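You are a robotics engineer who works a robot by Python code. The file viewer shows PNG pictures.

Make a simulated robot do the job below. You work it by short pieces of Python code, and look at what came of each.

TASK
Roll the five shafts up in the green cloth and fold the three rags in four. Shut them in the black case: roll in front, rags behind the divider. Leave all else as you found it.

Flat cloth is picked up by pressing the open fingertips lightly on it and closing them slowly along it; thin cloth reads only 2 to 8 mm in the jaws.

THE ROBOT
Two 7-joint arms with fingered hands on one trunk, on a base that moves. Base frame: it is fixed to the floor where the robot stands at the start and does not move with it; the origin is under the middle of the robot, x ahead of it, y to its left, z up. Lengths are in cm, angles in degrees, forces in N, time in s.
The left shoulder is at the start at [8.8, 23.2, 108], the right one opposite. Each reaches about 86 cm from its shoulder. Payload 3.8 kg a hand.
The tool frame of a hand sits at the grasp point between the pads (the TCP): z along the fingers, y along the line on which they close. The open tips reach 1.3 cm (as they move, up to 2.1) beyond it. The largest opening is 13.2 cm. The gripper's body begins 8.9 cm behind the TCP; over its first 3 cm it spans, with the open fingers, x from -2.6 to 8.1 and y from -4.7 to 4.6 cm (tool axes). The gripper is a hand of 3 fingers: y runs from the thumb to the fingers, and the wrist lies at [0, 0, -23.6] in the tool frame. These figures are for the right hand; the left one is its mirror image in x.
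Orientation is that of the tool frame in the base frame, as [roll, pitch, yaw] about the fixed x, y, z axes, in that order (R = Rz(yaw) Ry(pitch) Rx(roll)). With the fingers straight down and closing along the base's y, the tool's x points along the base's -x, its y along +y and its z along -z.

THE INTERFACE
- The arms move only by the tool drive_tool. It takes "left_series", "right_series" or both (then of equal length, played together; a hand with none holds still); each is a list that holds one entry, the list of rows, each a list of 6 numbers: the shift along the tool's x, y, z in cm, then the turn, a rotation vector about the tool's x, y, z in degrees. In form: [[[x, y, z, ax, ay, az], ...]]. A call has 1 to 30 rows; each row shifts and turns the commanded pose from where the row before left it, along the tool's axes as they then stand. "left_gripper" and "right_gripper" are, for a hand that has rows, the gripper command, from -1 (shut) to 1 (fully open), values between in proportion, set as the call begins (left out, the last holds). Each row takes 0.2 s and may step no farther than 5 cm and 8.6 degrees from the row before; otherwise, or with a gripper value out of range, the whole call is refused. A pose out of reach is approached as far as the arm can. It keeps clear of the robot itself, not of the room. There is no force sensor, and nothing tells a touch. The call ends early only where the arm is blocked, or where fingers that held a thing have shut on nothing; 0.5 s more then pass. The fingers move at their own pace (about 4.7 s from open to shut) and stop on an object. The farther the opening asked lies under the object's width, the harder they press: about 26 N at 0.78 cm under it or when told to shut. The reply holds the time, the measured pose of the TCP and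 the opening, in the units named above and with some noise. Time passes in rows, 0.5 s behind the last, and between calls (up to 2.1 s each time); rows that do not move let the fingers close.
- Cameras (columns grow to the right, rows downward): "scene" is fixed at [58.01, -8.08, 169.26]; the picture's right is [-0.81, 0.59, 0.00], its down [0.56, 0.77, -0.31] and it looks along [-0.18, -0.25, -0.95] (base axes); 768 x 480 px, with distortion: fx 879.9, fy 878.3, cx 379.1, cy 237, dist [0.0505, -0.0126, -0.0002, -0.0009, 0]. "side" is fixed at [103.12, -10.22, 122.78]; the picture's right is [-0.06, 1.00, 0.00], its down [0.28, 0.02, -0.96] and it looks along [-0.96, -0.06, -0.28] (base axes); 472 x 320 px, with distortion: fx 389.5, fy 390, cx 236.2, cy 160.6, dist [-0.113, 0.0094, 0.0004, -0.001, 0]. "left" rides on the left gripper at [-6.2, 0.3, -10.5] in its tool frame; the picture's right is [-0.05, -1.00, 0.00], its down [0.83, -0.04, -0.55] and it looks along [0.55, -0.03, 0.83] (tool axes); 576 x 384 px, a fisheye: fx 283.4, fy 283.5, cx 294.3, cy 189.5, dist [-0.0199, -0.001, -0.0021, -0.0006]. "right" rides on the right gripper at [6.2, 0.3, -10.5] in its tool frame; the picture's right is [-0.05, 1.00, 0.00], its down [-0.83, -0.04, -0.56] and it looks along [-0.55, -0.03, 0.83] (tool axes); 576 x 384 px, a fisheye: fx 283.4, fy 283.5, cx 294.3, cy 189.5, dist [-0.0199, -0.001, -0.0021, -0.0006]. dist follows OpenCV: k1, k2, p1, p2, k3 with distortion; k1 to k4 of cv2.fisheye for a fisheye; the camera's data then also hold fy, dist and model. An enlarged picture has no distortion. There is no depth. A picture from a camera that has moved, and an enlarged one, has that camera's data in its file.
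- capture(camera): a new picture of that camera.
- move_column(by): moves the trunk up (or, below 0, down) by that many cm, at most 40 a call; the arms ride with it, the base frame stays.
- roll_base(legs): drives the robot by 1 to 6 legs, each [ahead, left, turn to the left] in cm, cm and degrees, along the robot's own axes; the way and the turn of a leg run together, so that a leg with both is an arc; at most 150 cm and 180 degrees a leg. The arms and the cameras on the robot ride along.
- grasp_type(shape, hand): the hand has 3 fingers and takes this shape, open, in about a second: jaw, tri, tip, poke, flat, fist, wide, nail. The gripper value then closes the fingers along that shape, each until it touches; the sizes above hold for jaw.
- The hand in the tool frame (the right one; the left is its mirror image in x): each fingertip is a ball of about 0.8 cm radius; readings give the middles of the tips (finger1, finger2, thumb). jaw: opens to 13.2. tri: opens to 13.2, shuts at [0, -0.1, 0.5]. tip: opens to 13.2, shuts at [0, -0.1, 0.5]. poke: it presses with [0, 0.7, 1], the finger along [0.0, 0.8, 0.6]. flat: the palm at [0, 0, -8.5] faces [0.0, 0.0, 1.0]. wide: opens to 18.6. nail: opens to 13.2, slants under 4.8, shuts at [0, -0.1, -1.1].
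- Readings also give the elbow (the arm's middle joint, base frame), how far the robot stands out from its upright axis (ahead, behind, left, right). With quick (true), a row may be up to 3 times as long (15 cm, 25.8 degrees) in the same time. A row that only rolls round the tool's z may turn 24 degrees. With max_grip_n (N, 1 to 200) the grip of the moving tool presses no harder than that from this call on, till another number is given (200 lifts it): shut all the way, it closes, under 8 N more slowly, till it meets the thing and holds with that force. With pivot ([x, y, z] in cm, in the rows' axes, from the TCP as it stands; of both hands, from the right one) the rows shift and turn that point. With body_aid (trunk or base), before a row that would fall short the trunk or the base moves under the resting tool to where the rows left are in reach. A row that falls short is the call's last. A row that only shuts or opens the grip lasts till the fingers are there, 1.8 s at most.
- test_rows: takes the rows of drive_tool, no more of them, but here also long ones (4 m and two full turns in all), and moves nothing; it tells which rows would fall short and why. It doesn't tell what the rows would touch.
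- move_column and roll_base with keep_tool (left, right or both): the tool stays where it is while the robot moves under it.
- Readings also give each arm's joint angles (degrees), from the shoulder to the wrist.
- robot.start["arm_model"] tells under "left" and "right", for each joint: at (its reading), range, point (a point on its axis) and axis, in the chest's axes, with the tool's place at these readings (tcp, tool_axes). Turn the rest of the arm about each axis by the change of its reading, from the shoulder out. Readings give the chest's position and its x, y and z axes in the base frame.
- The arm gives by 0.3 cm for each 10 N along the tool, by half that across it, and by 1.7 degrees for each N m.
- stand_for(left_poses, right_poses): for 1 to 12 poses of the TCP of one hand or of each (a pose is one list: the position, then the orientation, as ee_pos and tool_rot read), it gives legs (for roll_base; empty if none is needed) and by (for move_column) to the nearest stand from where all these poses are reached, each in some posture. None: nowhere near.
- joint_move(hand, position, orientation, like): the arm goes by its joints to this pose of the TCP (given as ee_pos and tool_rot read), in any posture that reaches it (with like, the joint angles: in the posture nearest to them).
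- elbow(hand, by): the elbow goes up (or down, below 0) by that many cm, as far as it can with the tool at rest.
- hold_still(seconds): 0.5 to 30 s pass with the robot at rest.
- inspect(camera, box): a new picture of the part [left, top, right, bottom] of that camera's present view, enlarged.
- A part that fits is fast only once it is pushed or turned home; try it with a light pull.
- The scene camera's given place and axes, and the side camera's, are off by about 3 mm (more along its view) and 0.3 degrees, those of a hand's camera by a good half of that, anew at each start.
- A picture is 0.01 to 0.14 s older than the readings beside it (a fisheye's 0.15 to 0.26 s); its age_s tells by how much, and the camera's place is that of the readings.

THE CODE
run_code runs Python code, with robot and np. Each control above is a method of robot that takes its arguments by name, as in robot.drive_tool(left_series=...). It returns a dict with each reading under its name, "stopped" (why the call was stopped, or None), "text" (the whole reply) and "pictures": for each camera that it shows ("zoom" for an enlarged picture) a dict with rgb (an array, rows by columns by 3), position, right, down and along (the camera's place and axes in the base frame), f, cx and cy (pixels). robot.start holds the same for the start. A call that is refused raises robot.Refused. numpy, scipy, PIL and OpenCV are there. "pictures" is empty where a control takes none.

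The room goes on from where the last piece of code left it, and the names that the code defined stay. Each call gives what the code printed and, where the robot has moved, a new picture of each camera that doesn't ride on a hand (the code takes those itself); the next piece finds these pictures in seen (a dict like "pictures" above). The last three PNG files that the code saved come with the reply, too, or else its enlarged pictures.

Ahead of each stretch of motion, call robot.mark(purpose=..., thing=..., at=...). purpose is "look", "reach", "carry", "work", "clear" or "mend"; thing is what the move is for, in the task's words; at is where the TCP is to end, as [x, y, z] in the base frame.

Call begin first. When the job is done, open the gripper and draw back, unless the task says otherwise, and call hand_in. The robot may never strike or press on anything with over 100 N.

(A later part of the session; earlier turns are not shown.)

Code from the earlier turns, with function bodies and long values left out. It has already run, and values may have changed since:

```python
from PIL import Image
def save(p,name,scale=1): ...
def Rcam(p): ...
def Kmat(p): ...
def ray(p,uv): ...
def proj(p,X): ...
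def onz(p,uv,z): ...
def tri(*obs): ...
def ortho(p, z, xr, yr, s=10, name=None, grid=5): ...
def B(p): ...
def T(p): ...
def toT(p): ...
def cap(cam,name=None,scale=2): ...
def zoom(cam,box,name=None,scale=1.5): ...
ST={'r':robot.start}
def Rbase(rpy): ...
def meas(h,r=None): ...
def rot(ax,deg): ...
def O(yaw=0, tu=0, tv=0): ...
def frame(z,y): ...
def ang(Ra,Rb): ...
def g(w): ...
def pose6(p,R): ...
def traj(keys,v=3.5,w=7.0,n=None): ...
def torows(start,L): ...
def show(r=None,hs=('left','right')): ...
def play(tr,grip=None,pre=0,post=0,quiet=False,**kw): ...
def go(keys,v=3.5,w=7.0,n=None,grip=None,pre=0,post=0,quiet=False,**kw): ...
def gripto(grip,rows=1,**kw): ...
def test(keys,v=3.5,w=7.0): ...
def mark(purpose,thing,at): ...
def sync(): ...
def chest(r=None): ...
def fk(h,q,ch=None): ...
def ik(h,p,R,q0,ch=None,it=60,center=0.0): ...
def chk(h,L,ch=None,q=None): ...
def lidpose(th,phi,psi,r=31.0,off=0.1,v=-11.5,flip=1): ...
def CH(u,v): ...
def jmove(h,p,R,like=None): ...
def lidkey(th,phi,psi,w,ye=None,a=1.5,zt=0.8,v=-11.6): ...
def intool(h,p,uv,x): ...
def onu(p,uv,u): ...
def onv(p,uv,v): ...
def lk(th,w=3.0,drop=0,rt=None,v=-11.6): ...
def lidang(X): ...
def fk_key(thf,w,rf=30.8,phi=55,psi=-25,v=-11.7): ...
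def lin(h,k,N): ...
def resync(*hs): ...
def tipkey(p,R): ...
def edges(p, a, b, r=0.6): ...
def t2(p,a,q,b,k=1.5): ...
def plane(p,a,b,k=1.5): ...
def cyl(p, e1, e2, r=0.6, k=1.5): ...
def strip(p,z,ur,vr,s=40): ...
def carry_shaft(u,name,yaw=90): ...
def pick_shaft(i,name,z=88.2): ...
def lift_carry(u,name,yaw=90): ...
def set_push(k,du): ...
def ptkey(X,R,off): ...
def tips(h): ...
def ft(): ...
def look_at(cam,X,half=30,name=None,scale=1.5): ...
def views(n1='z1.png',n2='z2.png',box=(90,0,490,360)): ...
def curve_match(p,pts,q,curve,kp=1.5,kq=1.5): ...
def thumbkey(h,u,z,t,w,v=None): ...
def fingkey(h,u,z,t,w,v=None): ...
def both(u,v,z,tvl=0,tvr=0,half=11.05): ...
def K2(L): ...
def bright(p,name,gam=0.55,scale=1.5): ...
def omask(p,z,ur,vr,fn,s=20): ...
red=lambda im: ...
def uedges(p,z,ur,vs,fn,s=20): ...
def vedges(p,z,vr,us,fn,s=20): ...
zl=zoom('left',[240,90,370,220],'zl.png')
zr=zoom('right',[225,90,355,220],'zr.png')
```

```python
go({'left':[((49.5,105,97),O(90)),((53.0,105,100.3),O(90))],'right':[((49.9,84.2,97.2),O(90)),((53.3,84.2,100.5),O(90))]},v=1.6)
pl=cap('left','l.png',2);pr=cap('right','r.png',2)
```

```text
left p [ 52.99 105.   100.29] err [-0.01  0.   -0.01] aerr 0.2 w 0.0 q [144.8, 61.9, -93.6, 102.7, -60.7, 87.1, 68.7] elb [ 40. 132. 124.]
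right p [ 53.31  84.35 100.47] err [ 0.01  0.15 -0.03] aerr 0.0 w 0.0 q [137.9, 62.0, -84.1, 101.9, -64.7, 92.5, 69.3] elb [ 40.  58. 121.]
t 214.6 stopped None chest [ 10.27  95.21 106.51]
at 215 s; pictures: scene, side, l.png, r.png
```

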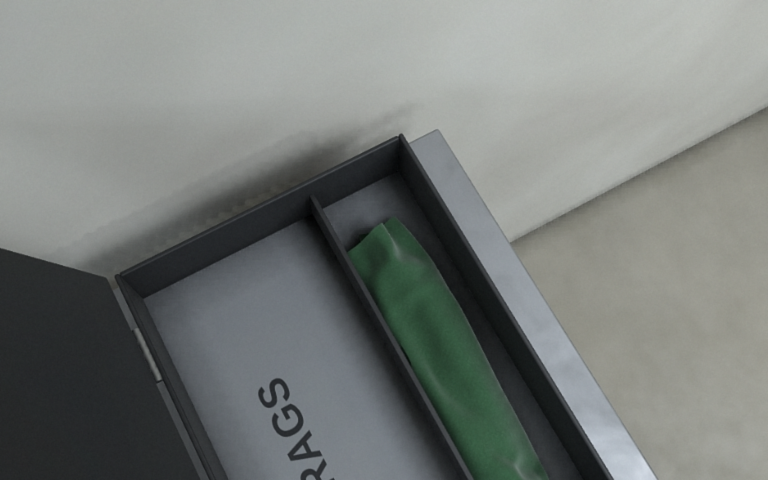

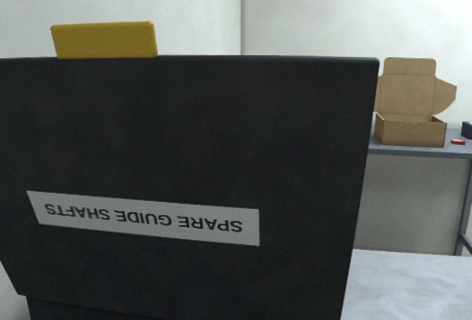

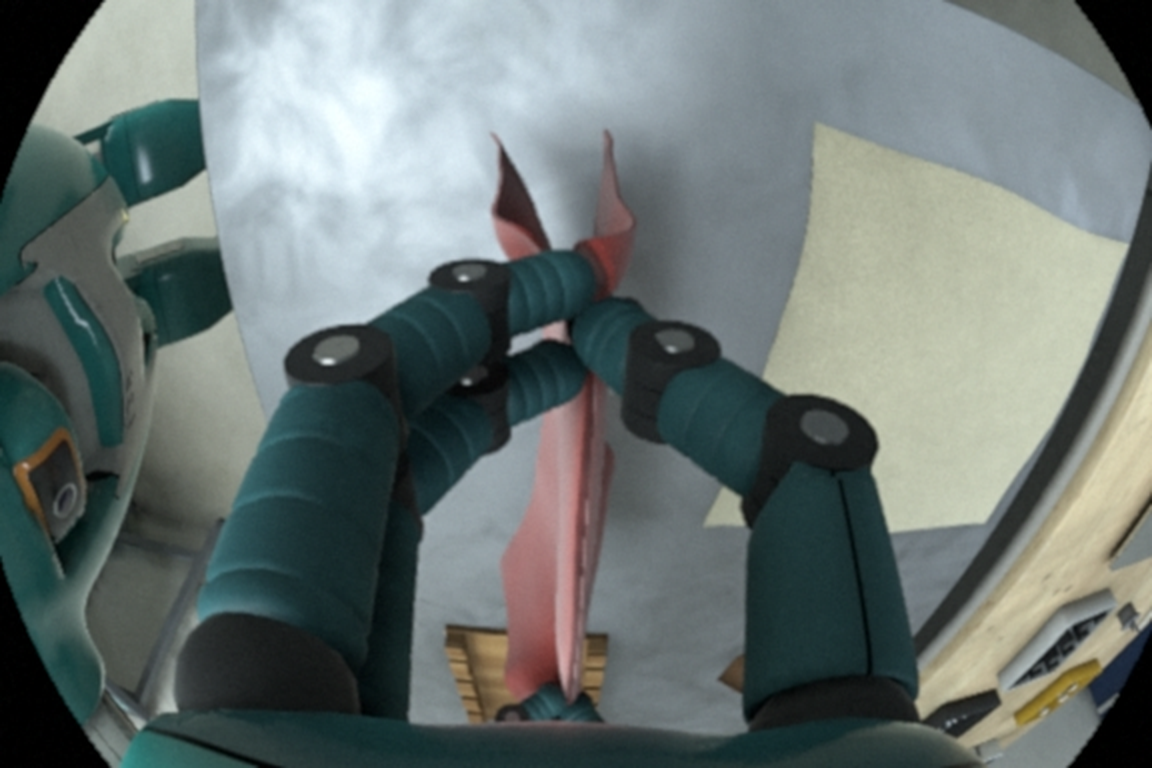

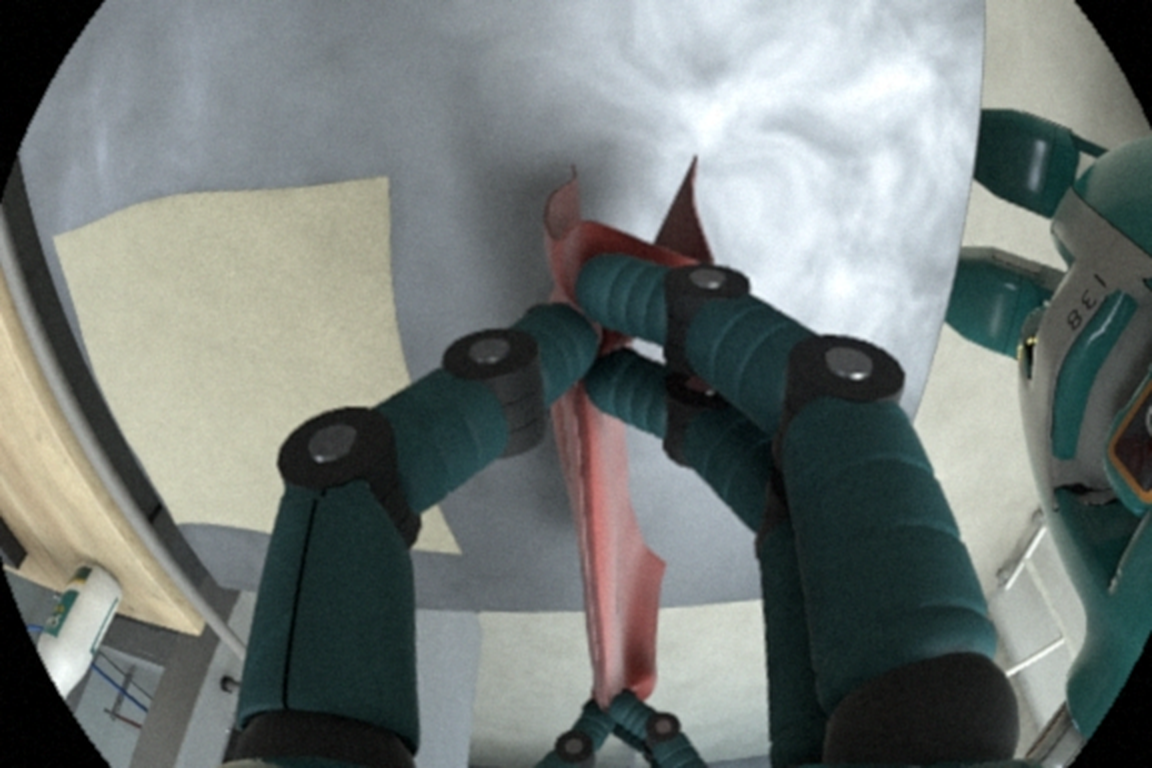

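```python
print('near-left',t2(pl,(492,133),pr,(665,563),2))
print('near-right',t2(pr,(696,156),pl,(502,560),2))
print('far-right',t2(pr,(573,166),pl,(612,450),2))
for z in (87,88,89): print(z,onz(pl,(607/2,130/2),z),onz(pr,(573/2,166/2),z))
```

```text
near-left (array([ 49.31, 107.66,  88.56]), [0.25, 0.25])
near-right (array([48.83, 82.64, 88.79]), [0.09, 0.09])
far-right (array([54.92, 84.8 , 80.15]), [0.79, 0.79])
87 [ 53.56 107.7   87.  ] [53.86 83.28 87.  ]
88 [ 53.52 107.84  88.  ] [53.82 83.07 88.  ]
89 [ 53.49 107.99  89.  ] [53.78 82.86 89.  ]
at 215 s; pictures: none, as the robot has not moved
```

```python
def pair(u,z,tu=0,vl=105,vr=84.2,du=0.3,dz=0.2):
    return ((u,vl,z),O(90,tu)),((u+du,vr,z+dz),O(90,tu))
keys=K2([pair(46,100),pair(39.3,98.8),pair(41,97.2,-3),pair(46.5,93.6,-13),pair(51,89.9,-22),pair(52.6,88.7,-25)])
r=test(keys,v=2)
mark('work','the red rag',(52.7,94.6,88.7))
go(keys,v=[2.6,2.2,1.2,1.6,1.6,1.0])
pl=cap('left','l.png',2);pr=cap('right','r.png',2)
```

```text
16 rows: every row is in reach
left fingertips at the last pose, as now bent (base frame): [[65.4, 98.6, 88.4], [65.0, 96.2, 88.5], [66.3, 97.2, 88.0]]
right fingertips at the last pose, as now bent (base frame): [[62.6, 75.5, 88.7], [63.0, 77.9, 88.7], [64.0, 76.6, 88.2]]
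left p [ 52.61 105.05  88.64] err [ 0.01  0.05 -0.06] aerr 0.3 w 0.0 q [128.3, 51.8, -97.3, 85.7, -51.1, 91.0, 55.7] elb [ 45. 128. 116.]
right p [52.97 84.32 88.81] err [ 0.07  0.12 -0.09] aerr 0.3 w 0.0 q [123.5, 52.0, -89.5, 84.8, -55.8, 95.3, 56.9] elb [ 45.  61. 114.]
t 220.0 stopped None chest [ 10.26  95.17 106.43]
at 220 s; pictures: scene, side, l.png, r.png
```

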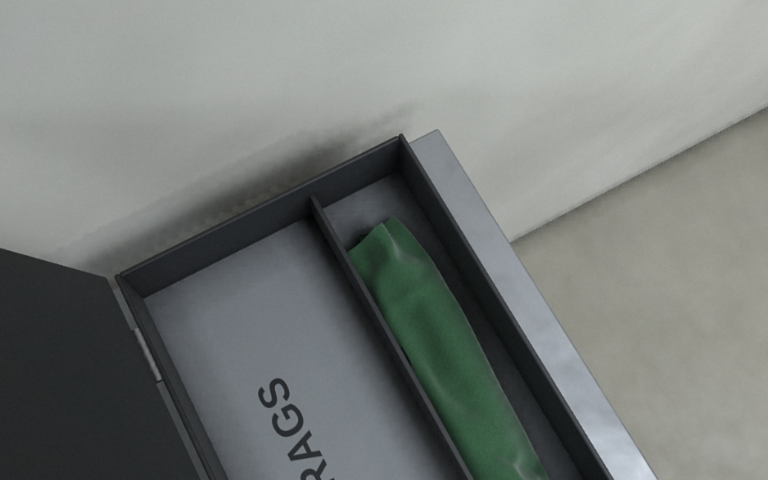

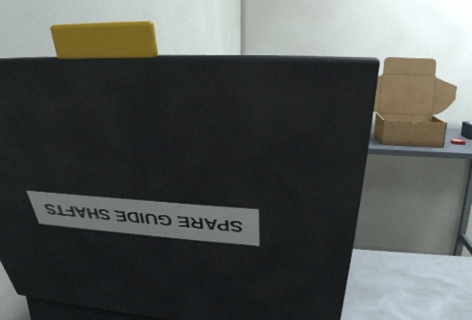

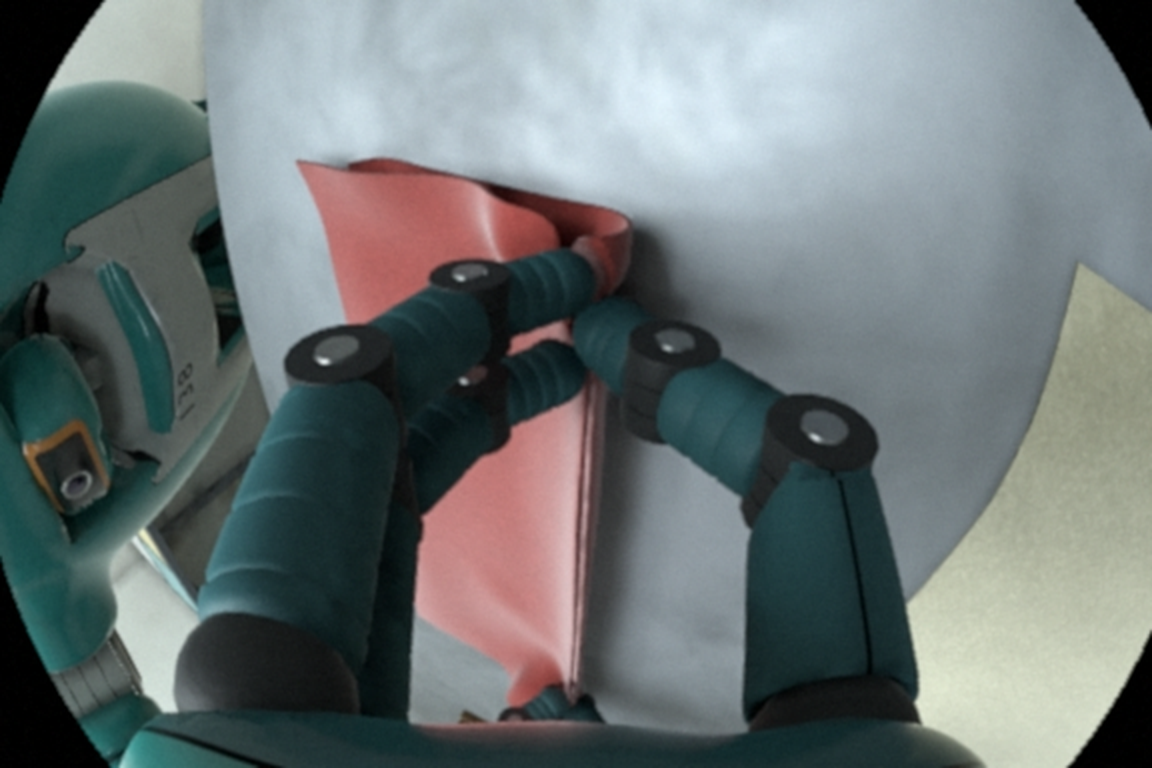

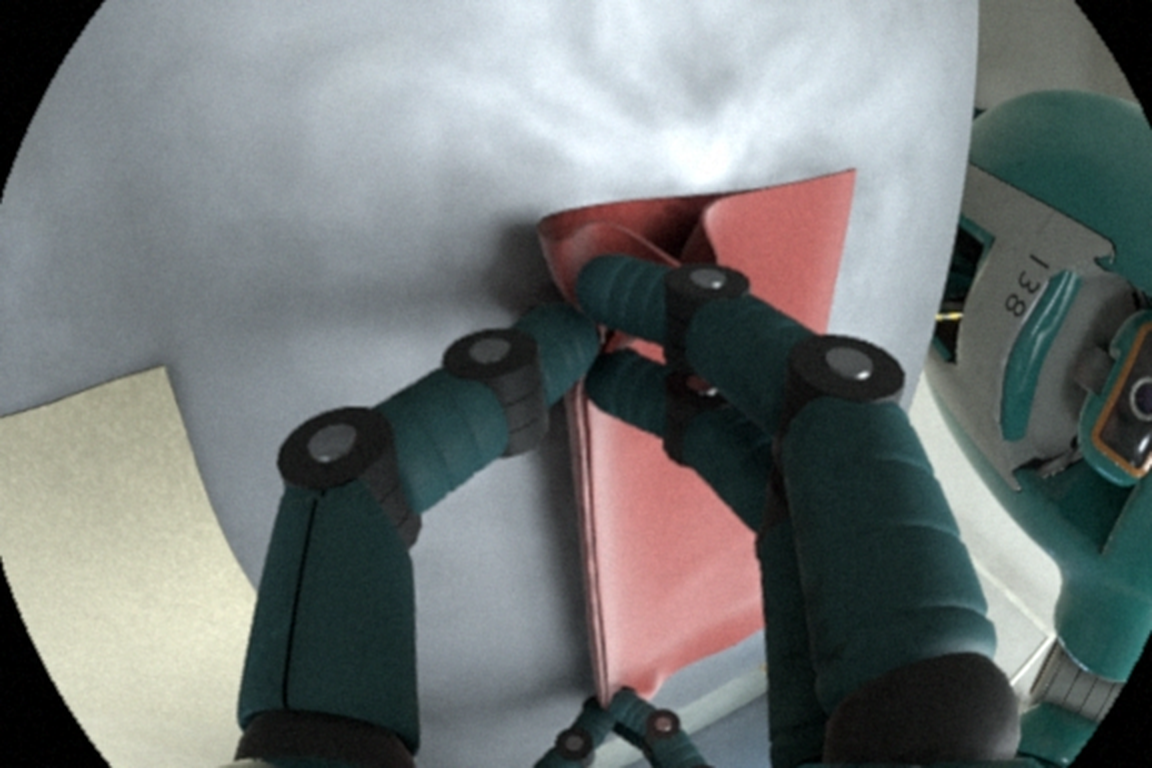

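```python
mark('clear','the red rag',(58,94.6,99))
tr=traj(K2([pair(53.2,89.3,-22),pair(54.6,91,-16),pair(58,99,0)]),n=[4,2,5])
play(tr,grip={'left':3.7,'right':3.7})
pl=cap('left','l.png',2);pr=cap('right','r.png',2)
zl=zoom('left',[60,0,520,300]);zr=zoom('right',[60,0,520,300])
a=ortho(zl,85.9,(32,62),(76,114),s=16);b=ortho(zr,86.4,(32,62),(76,114),s=16)
Image.fromarray(np.hstack([a,b])).save('o.png')
```

```text
left p [ 58.01 105.03  98.99] err [ 0.01  0.03 -0.01] aerr 0.2 w 3.71 q [142.2, 57.6, -95.4, 91.8, -62.6, 87.3, 61.1] elb [ 41. 130. 123.]
right p [58.37 84.24 99.19] err [ 0.07  0.04 -0.01] aerr 0.2 w 3.64 q [136.7, 57.8, -87.1, 90.8, -66.8, 91.8, 61.4] elb [ 42.  59. 121.]
t 222.8 stopped None chest [ 10.28  95.18 106.41]
at 223 s; pictures: scene, side, l.png, r.png, o.png
```

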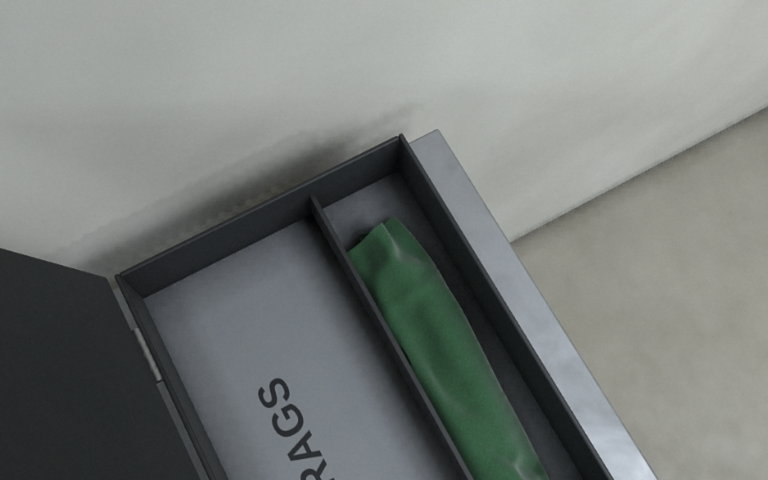

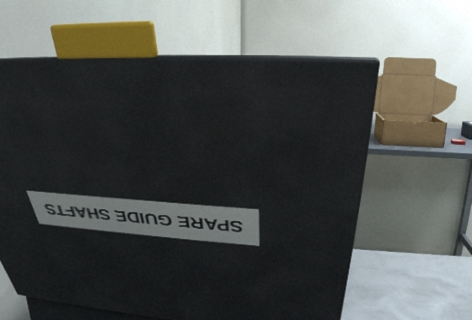

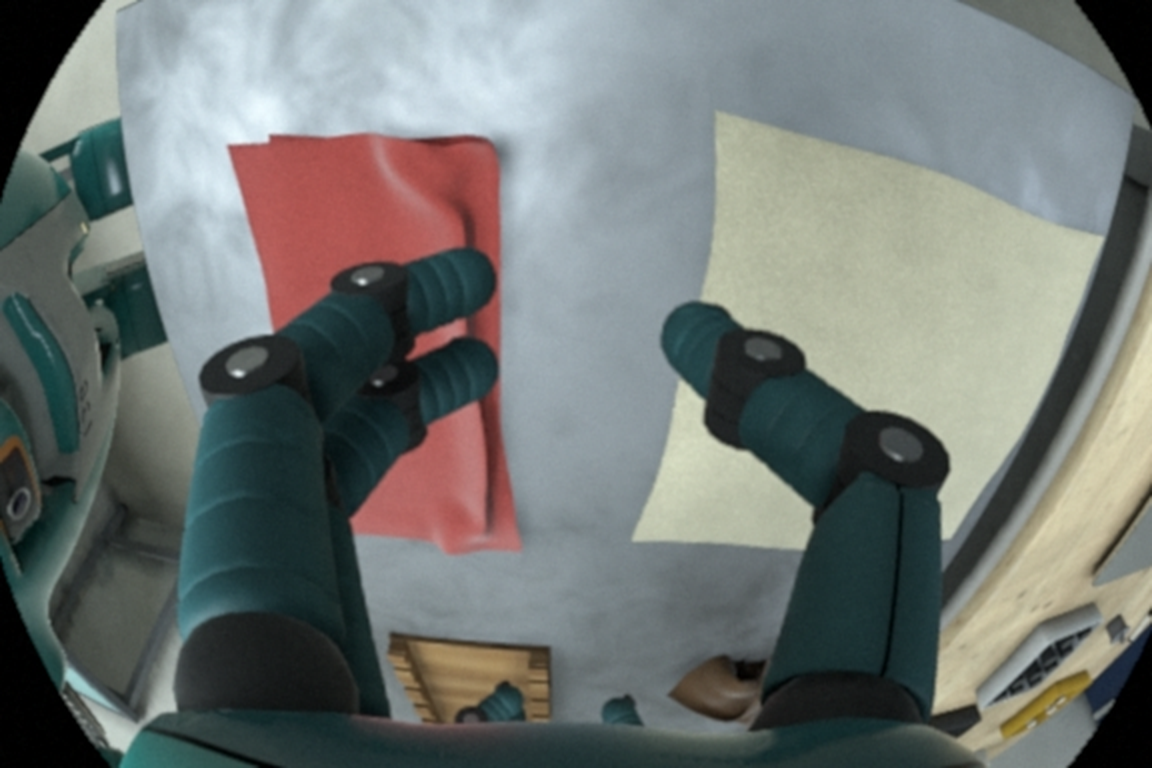

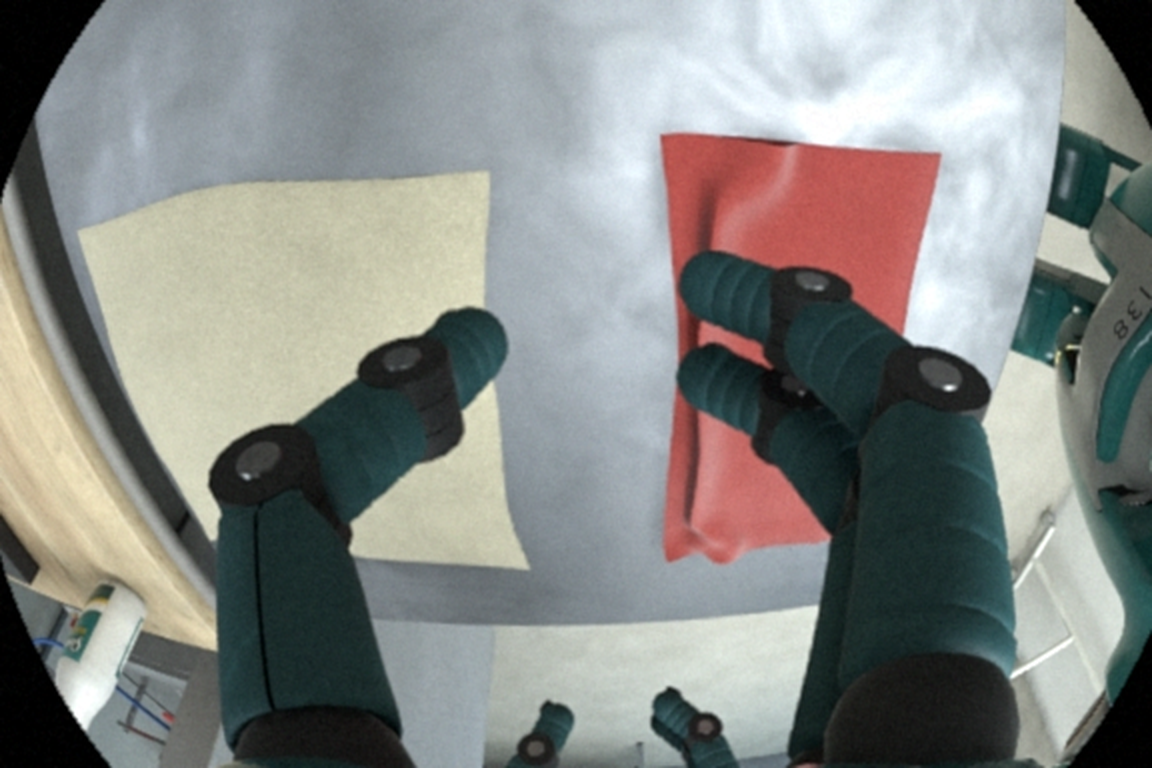

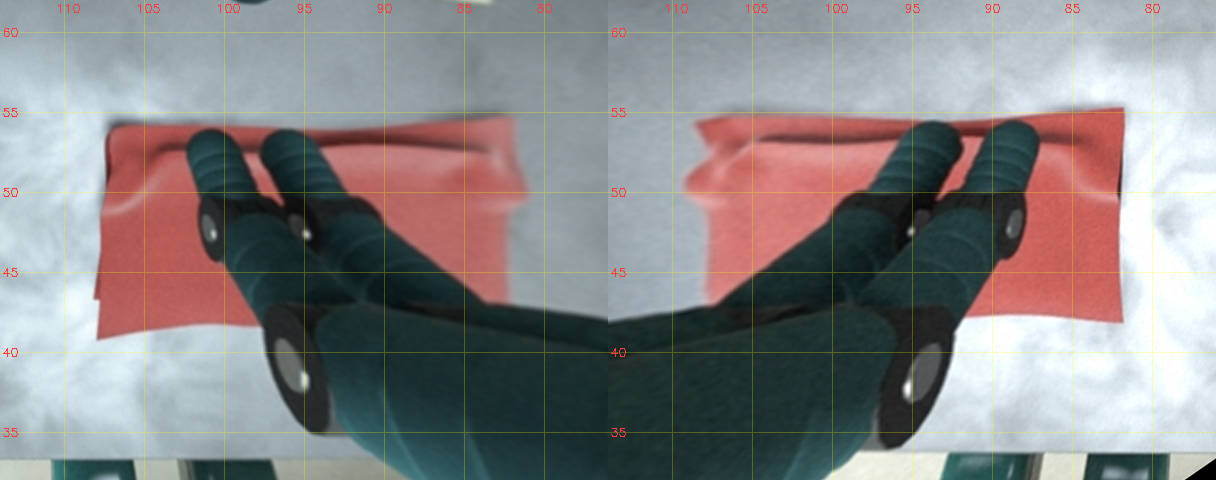

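```python
zl=zoom('left',[105,30,265,130],'zl.png');zr=zoom('right',[320,30,480,130],'zr.png')
z3=zoom('left',[165,235,275,295],'z3.png')
```

```text
at 223 s; pictures: zl.png, zr.png, z3.png
```

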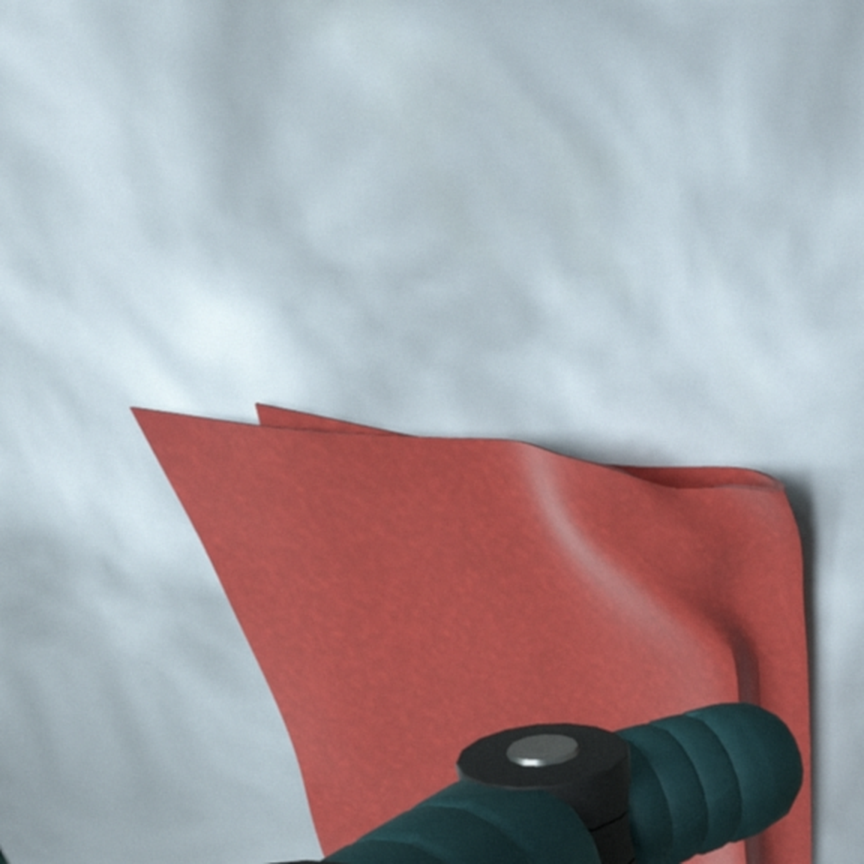

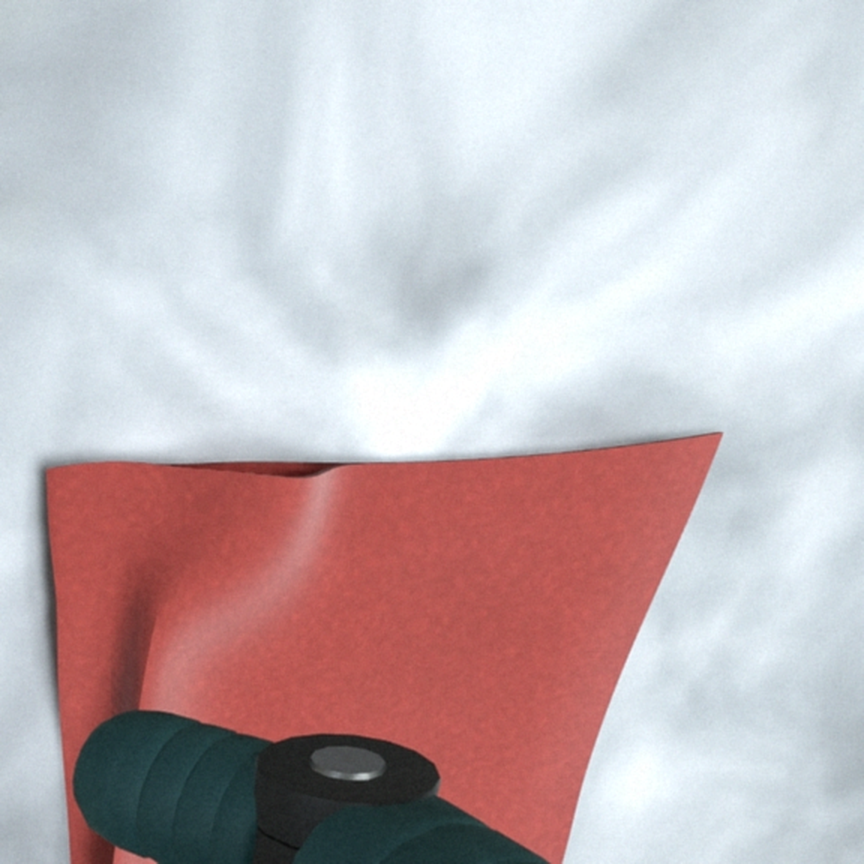

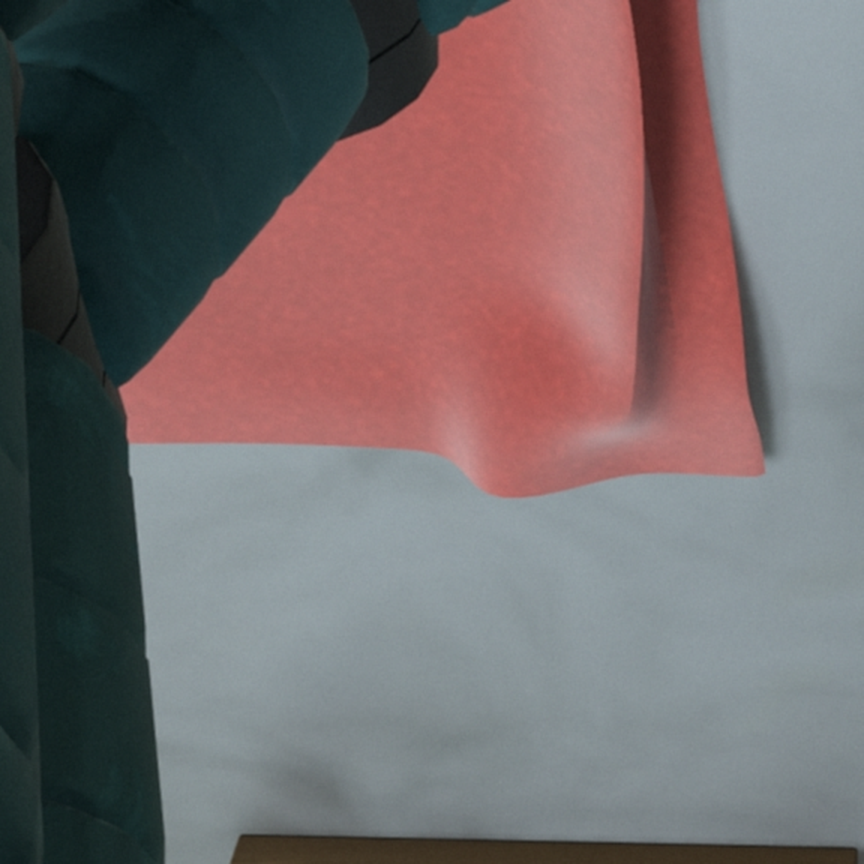

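```python
keys={'left':[((56,111,101.5),O(90)),((54,115,103),O(90))],'right':[((53,88,99.5),O(135)),((48.7,94.1,93),O(180))]}
r=test(keys)
mark('reach','the red rag',(48.7,94.1,87.4))
go(keys,v=3,w=8)
pr=cap('right','r.png',2)
zr=zoom('right',[60,0,520,300],'zr.png')
print(vedges(zr,86.45,(76,114),[44,46,48,50,52],red).round(2))
print(uedges(zr,86.45,(34,60),[84,94,95,104],red).round(2))
```

```text
13 rows: every row is in reach
left fingertips at the last pose, as now bent (base frame): [[66.2, 108.5, 102.4], [65.8, 106.1, 102.4], [71.3, 106.6, 102.5]]
right fingertips at the last pose, as now bent (base frame): [[61.5, 84.3, 92.5], [59.1, 84.6, 92.5], [61.0, 89.8, 92.6]]
left p [ 54.02 115.06 102.99] err [ 0.02  0.06 -0.01] aerr 0.0 w 3.71 q [146.4, 75.6, -95.1, 102.6, -61.1, 93.7, 56.2] elb [ 35. 138. 123.]
right p [48.78 94.15 92.96] err [ 0.08  0.05 -0.04] aerr 0.4 w 3.64 q [128.9, 46.6, -78.0, 106.9, -73.6, 88.4, -2.3] elb [ 45.  64. 117.]
t 225.7 stopped None chest [ 10.27  95.19 106.39]
[[ 44.    87.8  107.75]
 [ 46.    82.3  107.6 ]
 [ 48.    82.35 107.7 ]
 [ 50.    82.1  108.6 ]
 [ 52.    81.85 107.5 ]]
[[ 84.    46.    55.3 ]
 [ 94.    42.2   54.3 ]
 [ 95.    42.1   54.3 ]
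 [104.    43.55  54.35]]
at 226 s; pictures: scene, side, r.png, zr.png
```

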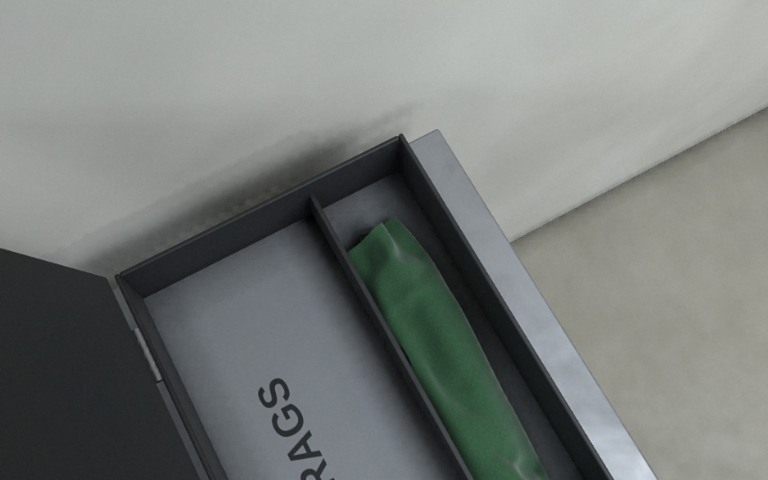

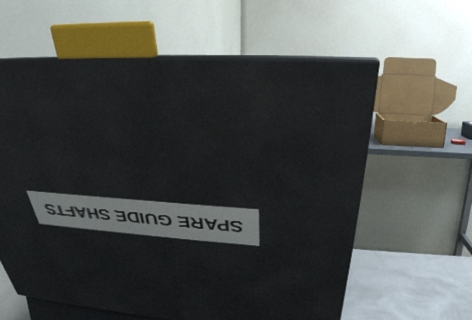

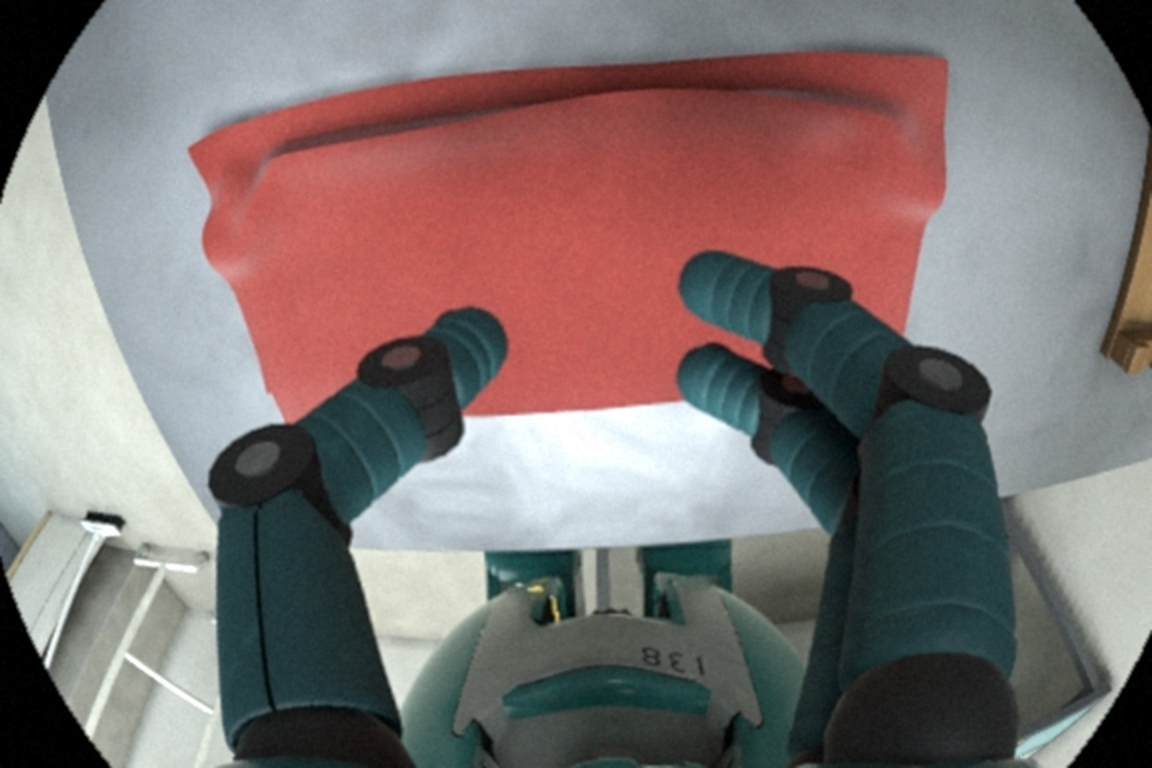

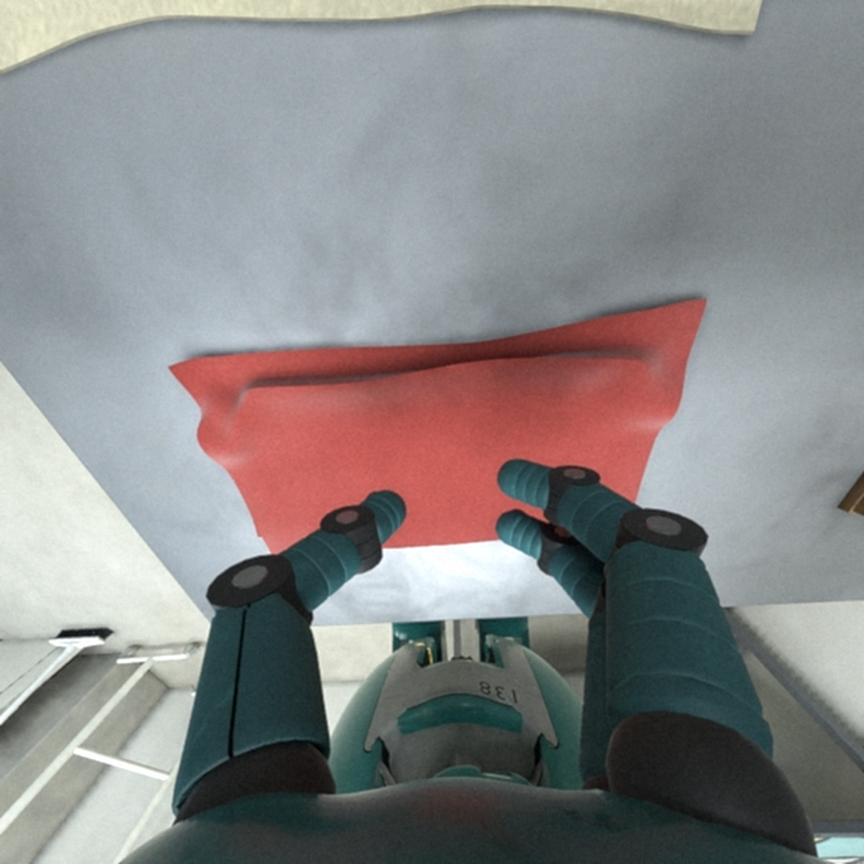

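```python
go({'right':[((48.8,94.5,88.6),O(180)),((48.8,94.5,87.3),O(180))]},v=[2.0,0.6])
mark('work','the red rag',(48.8,94.5,102))
gripto({'right':0},rows=10,max_grip_n=6)
print(ST['r']['right_fingertips'])
pr=cap('right','r.png',2)
zr=zoom('right',[60,0,520,300],'zr.png')
print(vedges(zr,86.45,(76,114),[46,48,50,52],red).round(2))
```

```text
right p [48.9  94.6  87.48] err [0.1  0.1  0.18] aerr 0.2 w 3.67 q [124.9, 44.6, -82.1, 108.1, -79.3, 83.4, -0.8] elb [ 46.  65. 114.]
t 227.1 stopped None chest [ 10.27  95.17 106.37]
right p [48.93 94.64 87.48] err [0.13 0.14 0.18] aerr 0.3 w 0.04 q [124.9, 44.7, -82.1, 108.1, -79.3, 83.3, -0.8] elb [ 46.  65. 114.]
t 231.2 stopped None chest [ 10.27  95.17 106.37]
[[1.18, 0.42, 0.51], [-1.25, 0.89, 0.51], [0.02, -0.88, 0.41]]
[[ 46.    83.75 105.45]
 [ 48.    83.55 106.85]
 [ 50.    82.5  106.  ]
 [ 52.    83.   107.4 ]]
at 231 s; pictures: scene, side, r.png, zr.png
```

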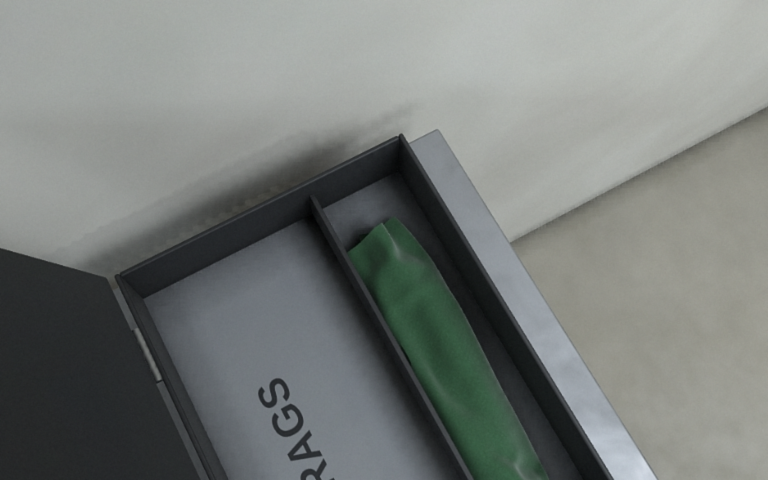

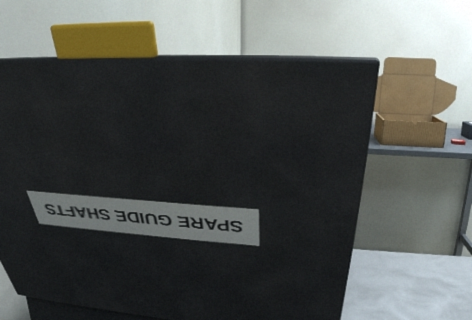

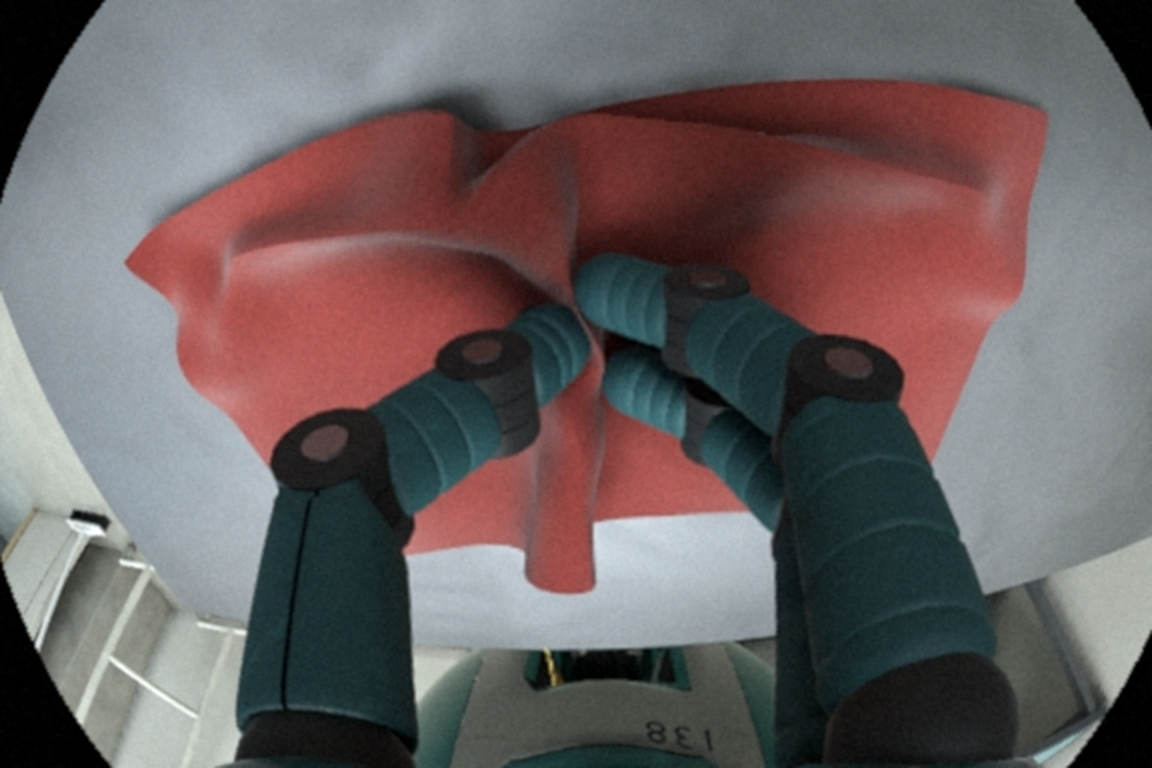

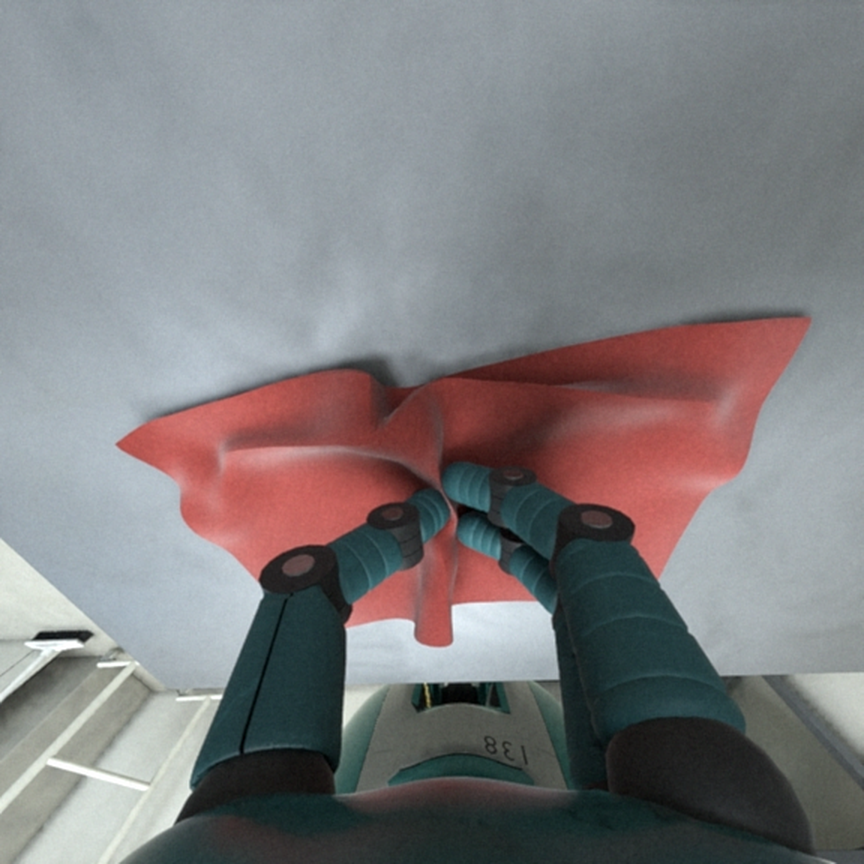

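```python
go({'right':[((48.8,94.5,91),O(180)),((48.8,94.5,102.5),O(180))]},v=[0.9,1.8])
pr=cap('right','r.png',2)
pl=cap('left','l.png',2)
```

```text
right p [ 48.86  94.54 102.53] err [0.06 0.04 0.03] aerr 0.3 w 0.0 q [137.5, 46.6, -73.5, 98.7, -64.7, 97.1, -5.6] elb [ 43.  66. 121.]
t 233.8 stopped None chest [ 10.28  95.18 106.39]
at 235 s; pictures: scene, side, r.png, l.png
```

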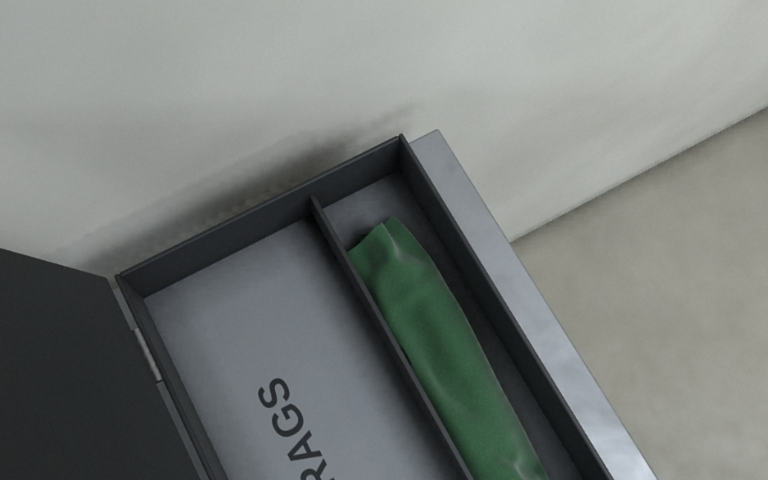

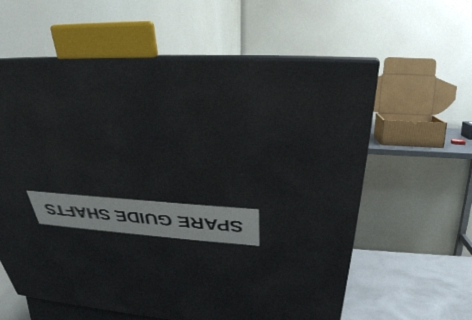

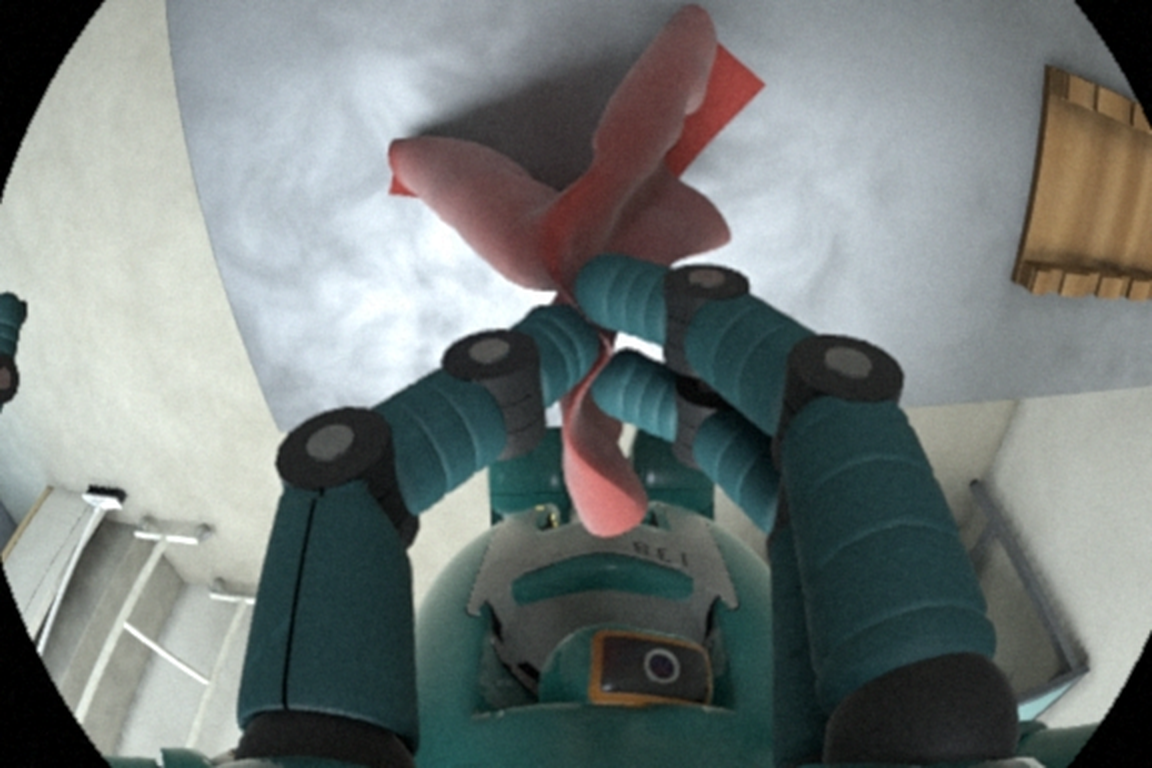

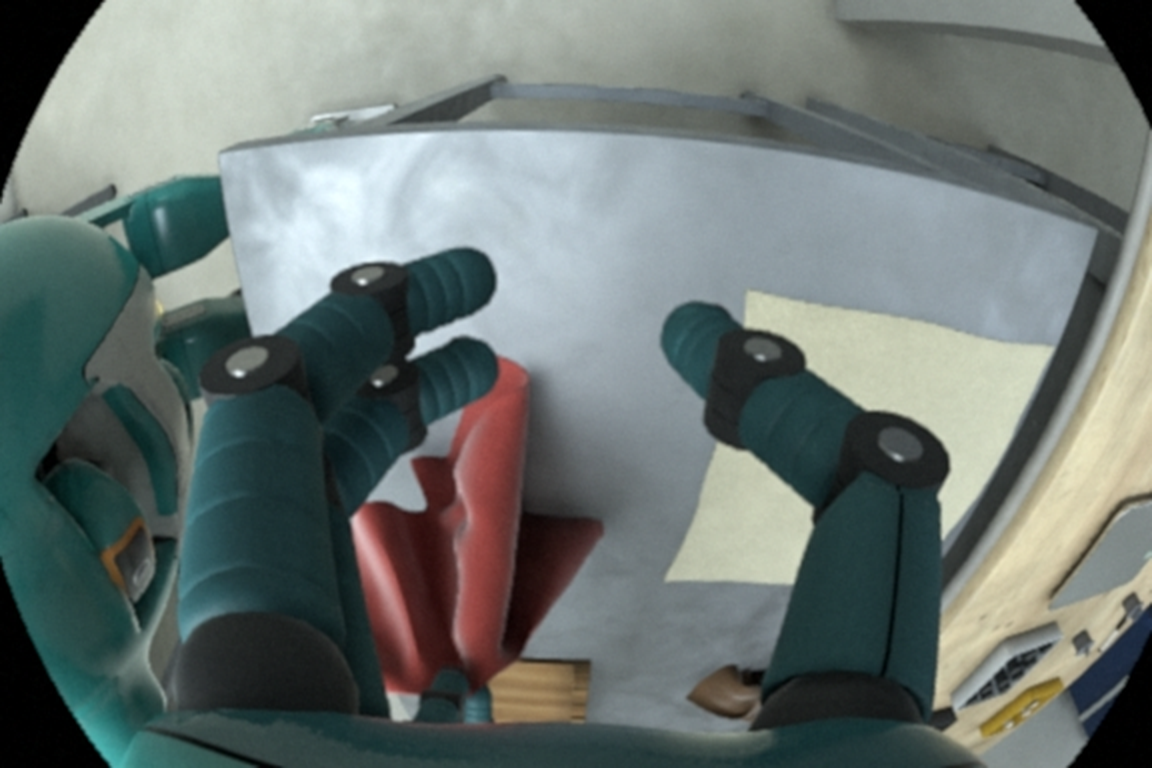

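```python
zl=zoom('left',[150,160,330,370],'zl.png');zr=zoom('right',[170,0,410,160],'zr.png')
```

```text
at 235 s; pictures: zl.png, zr.png
```

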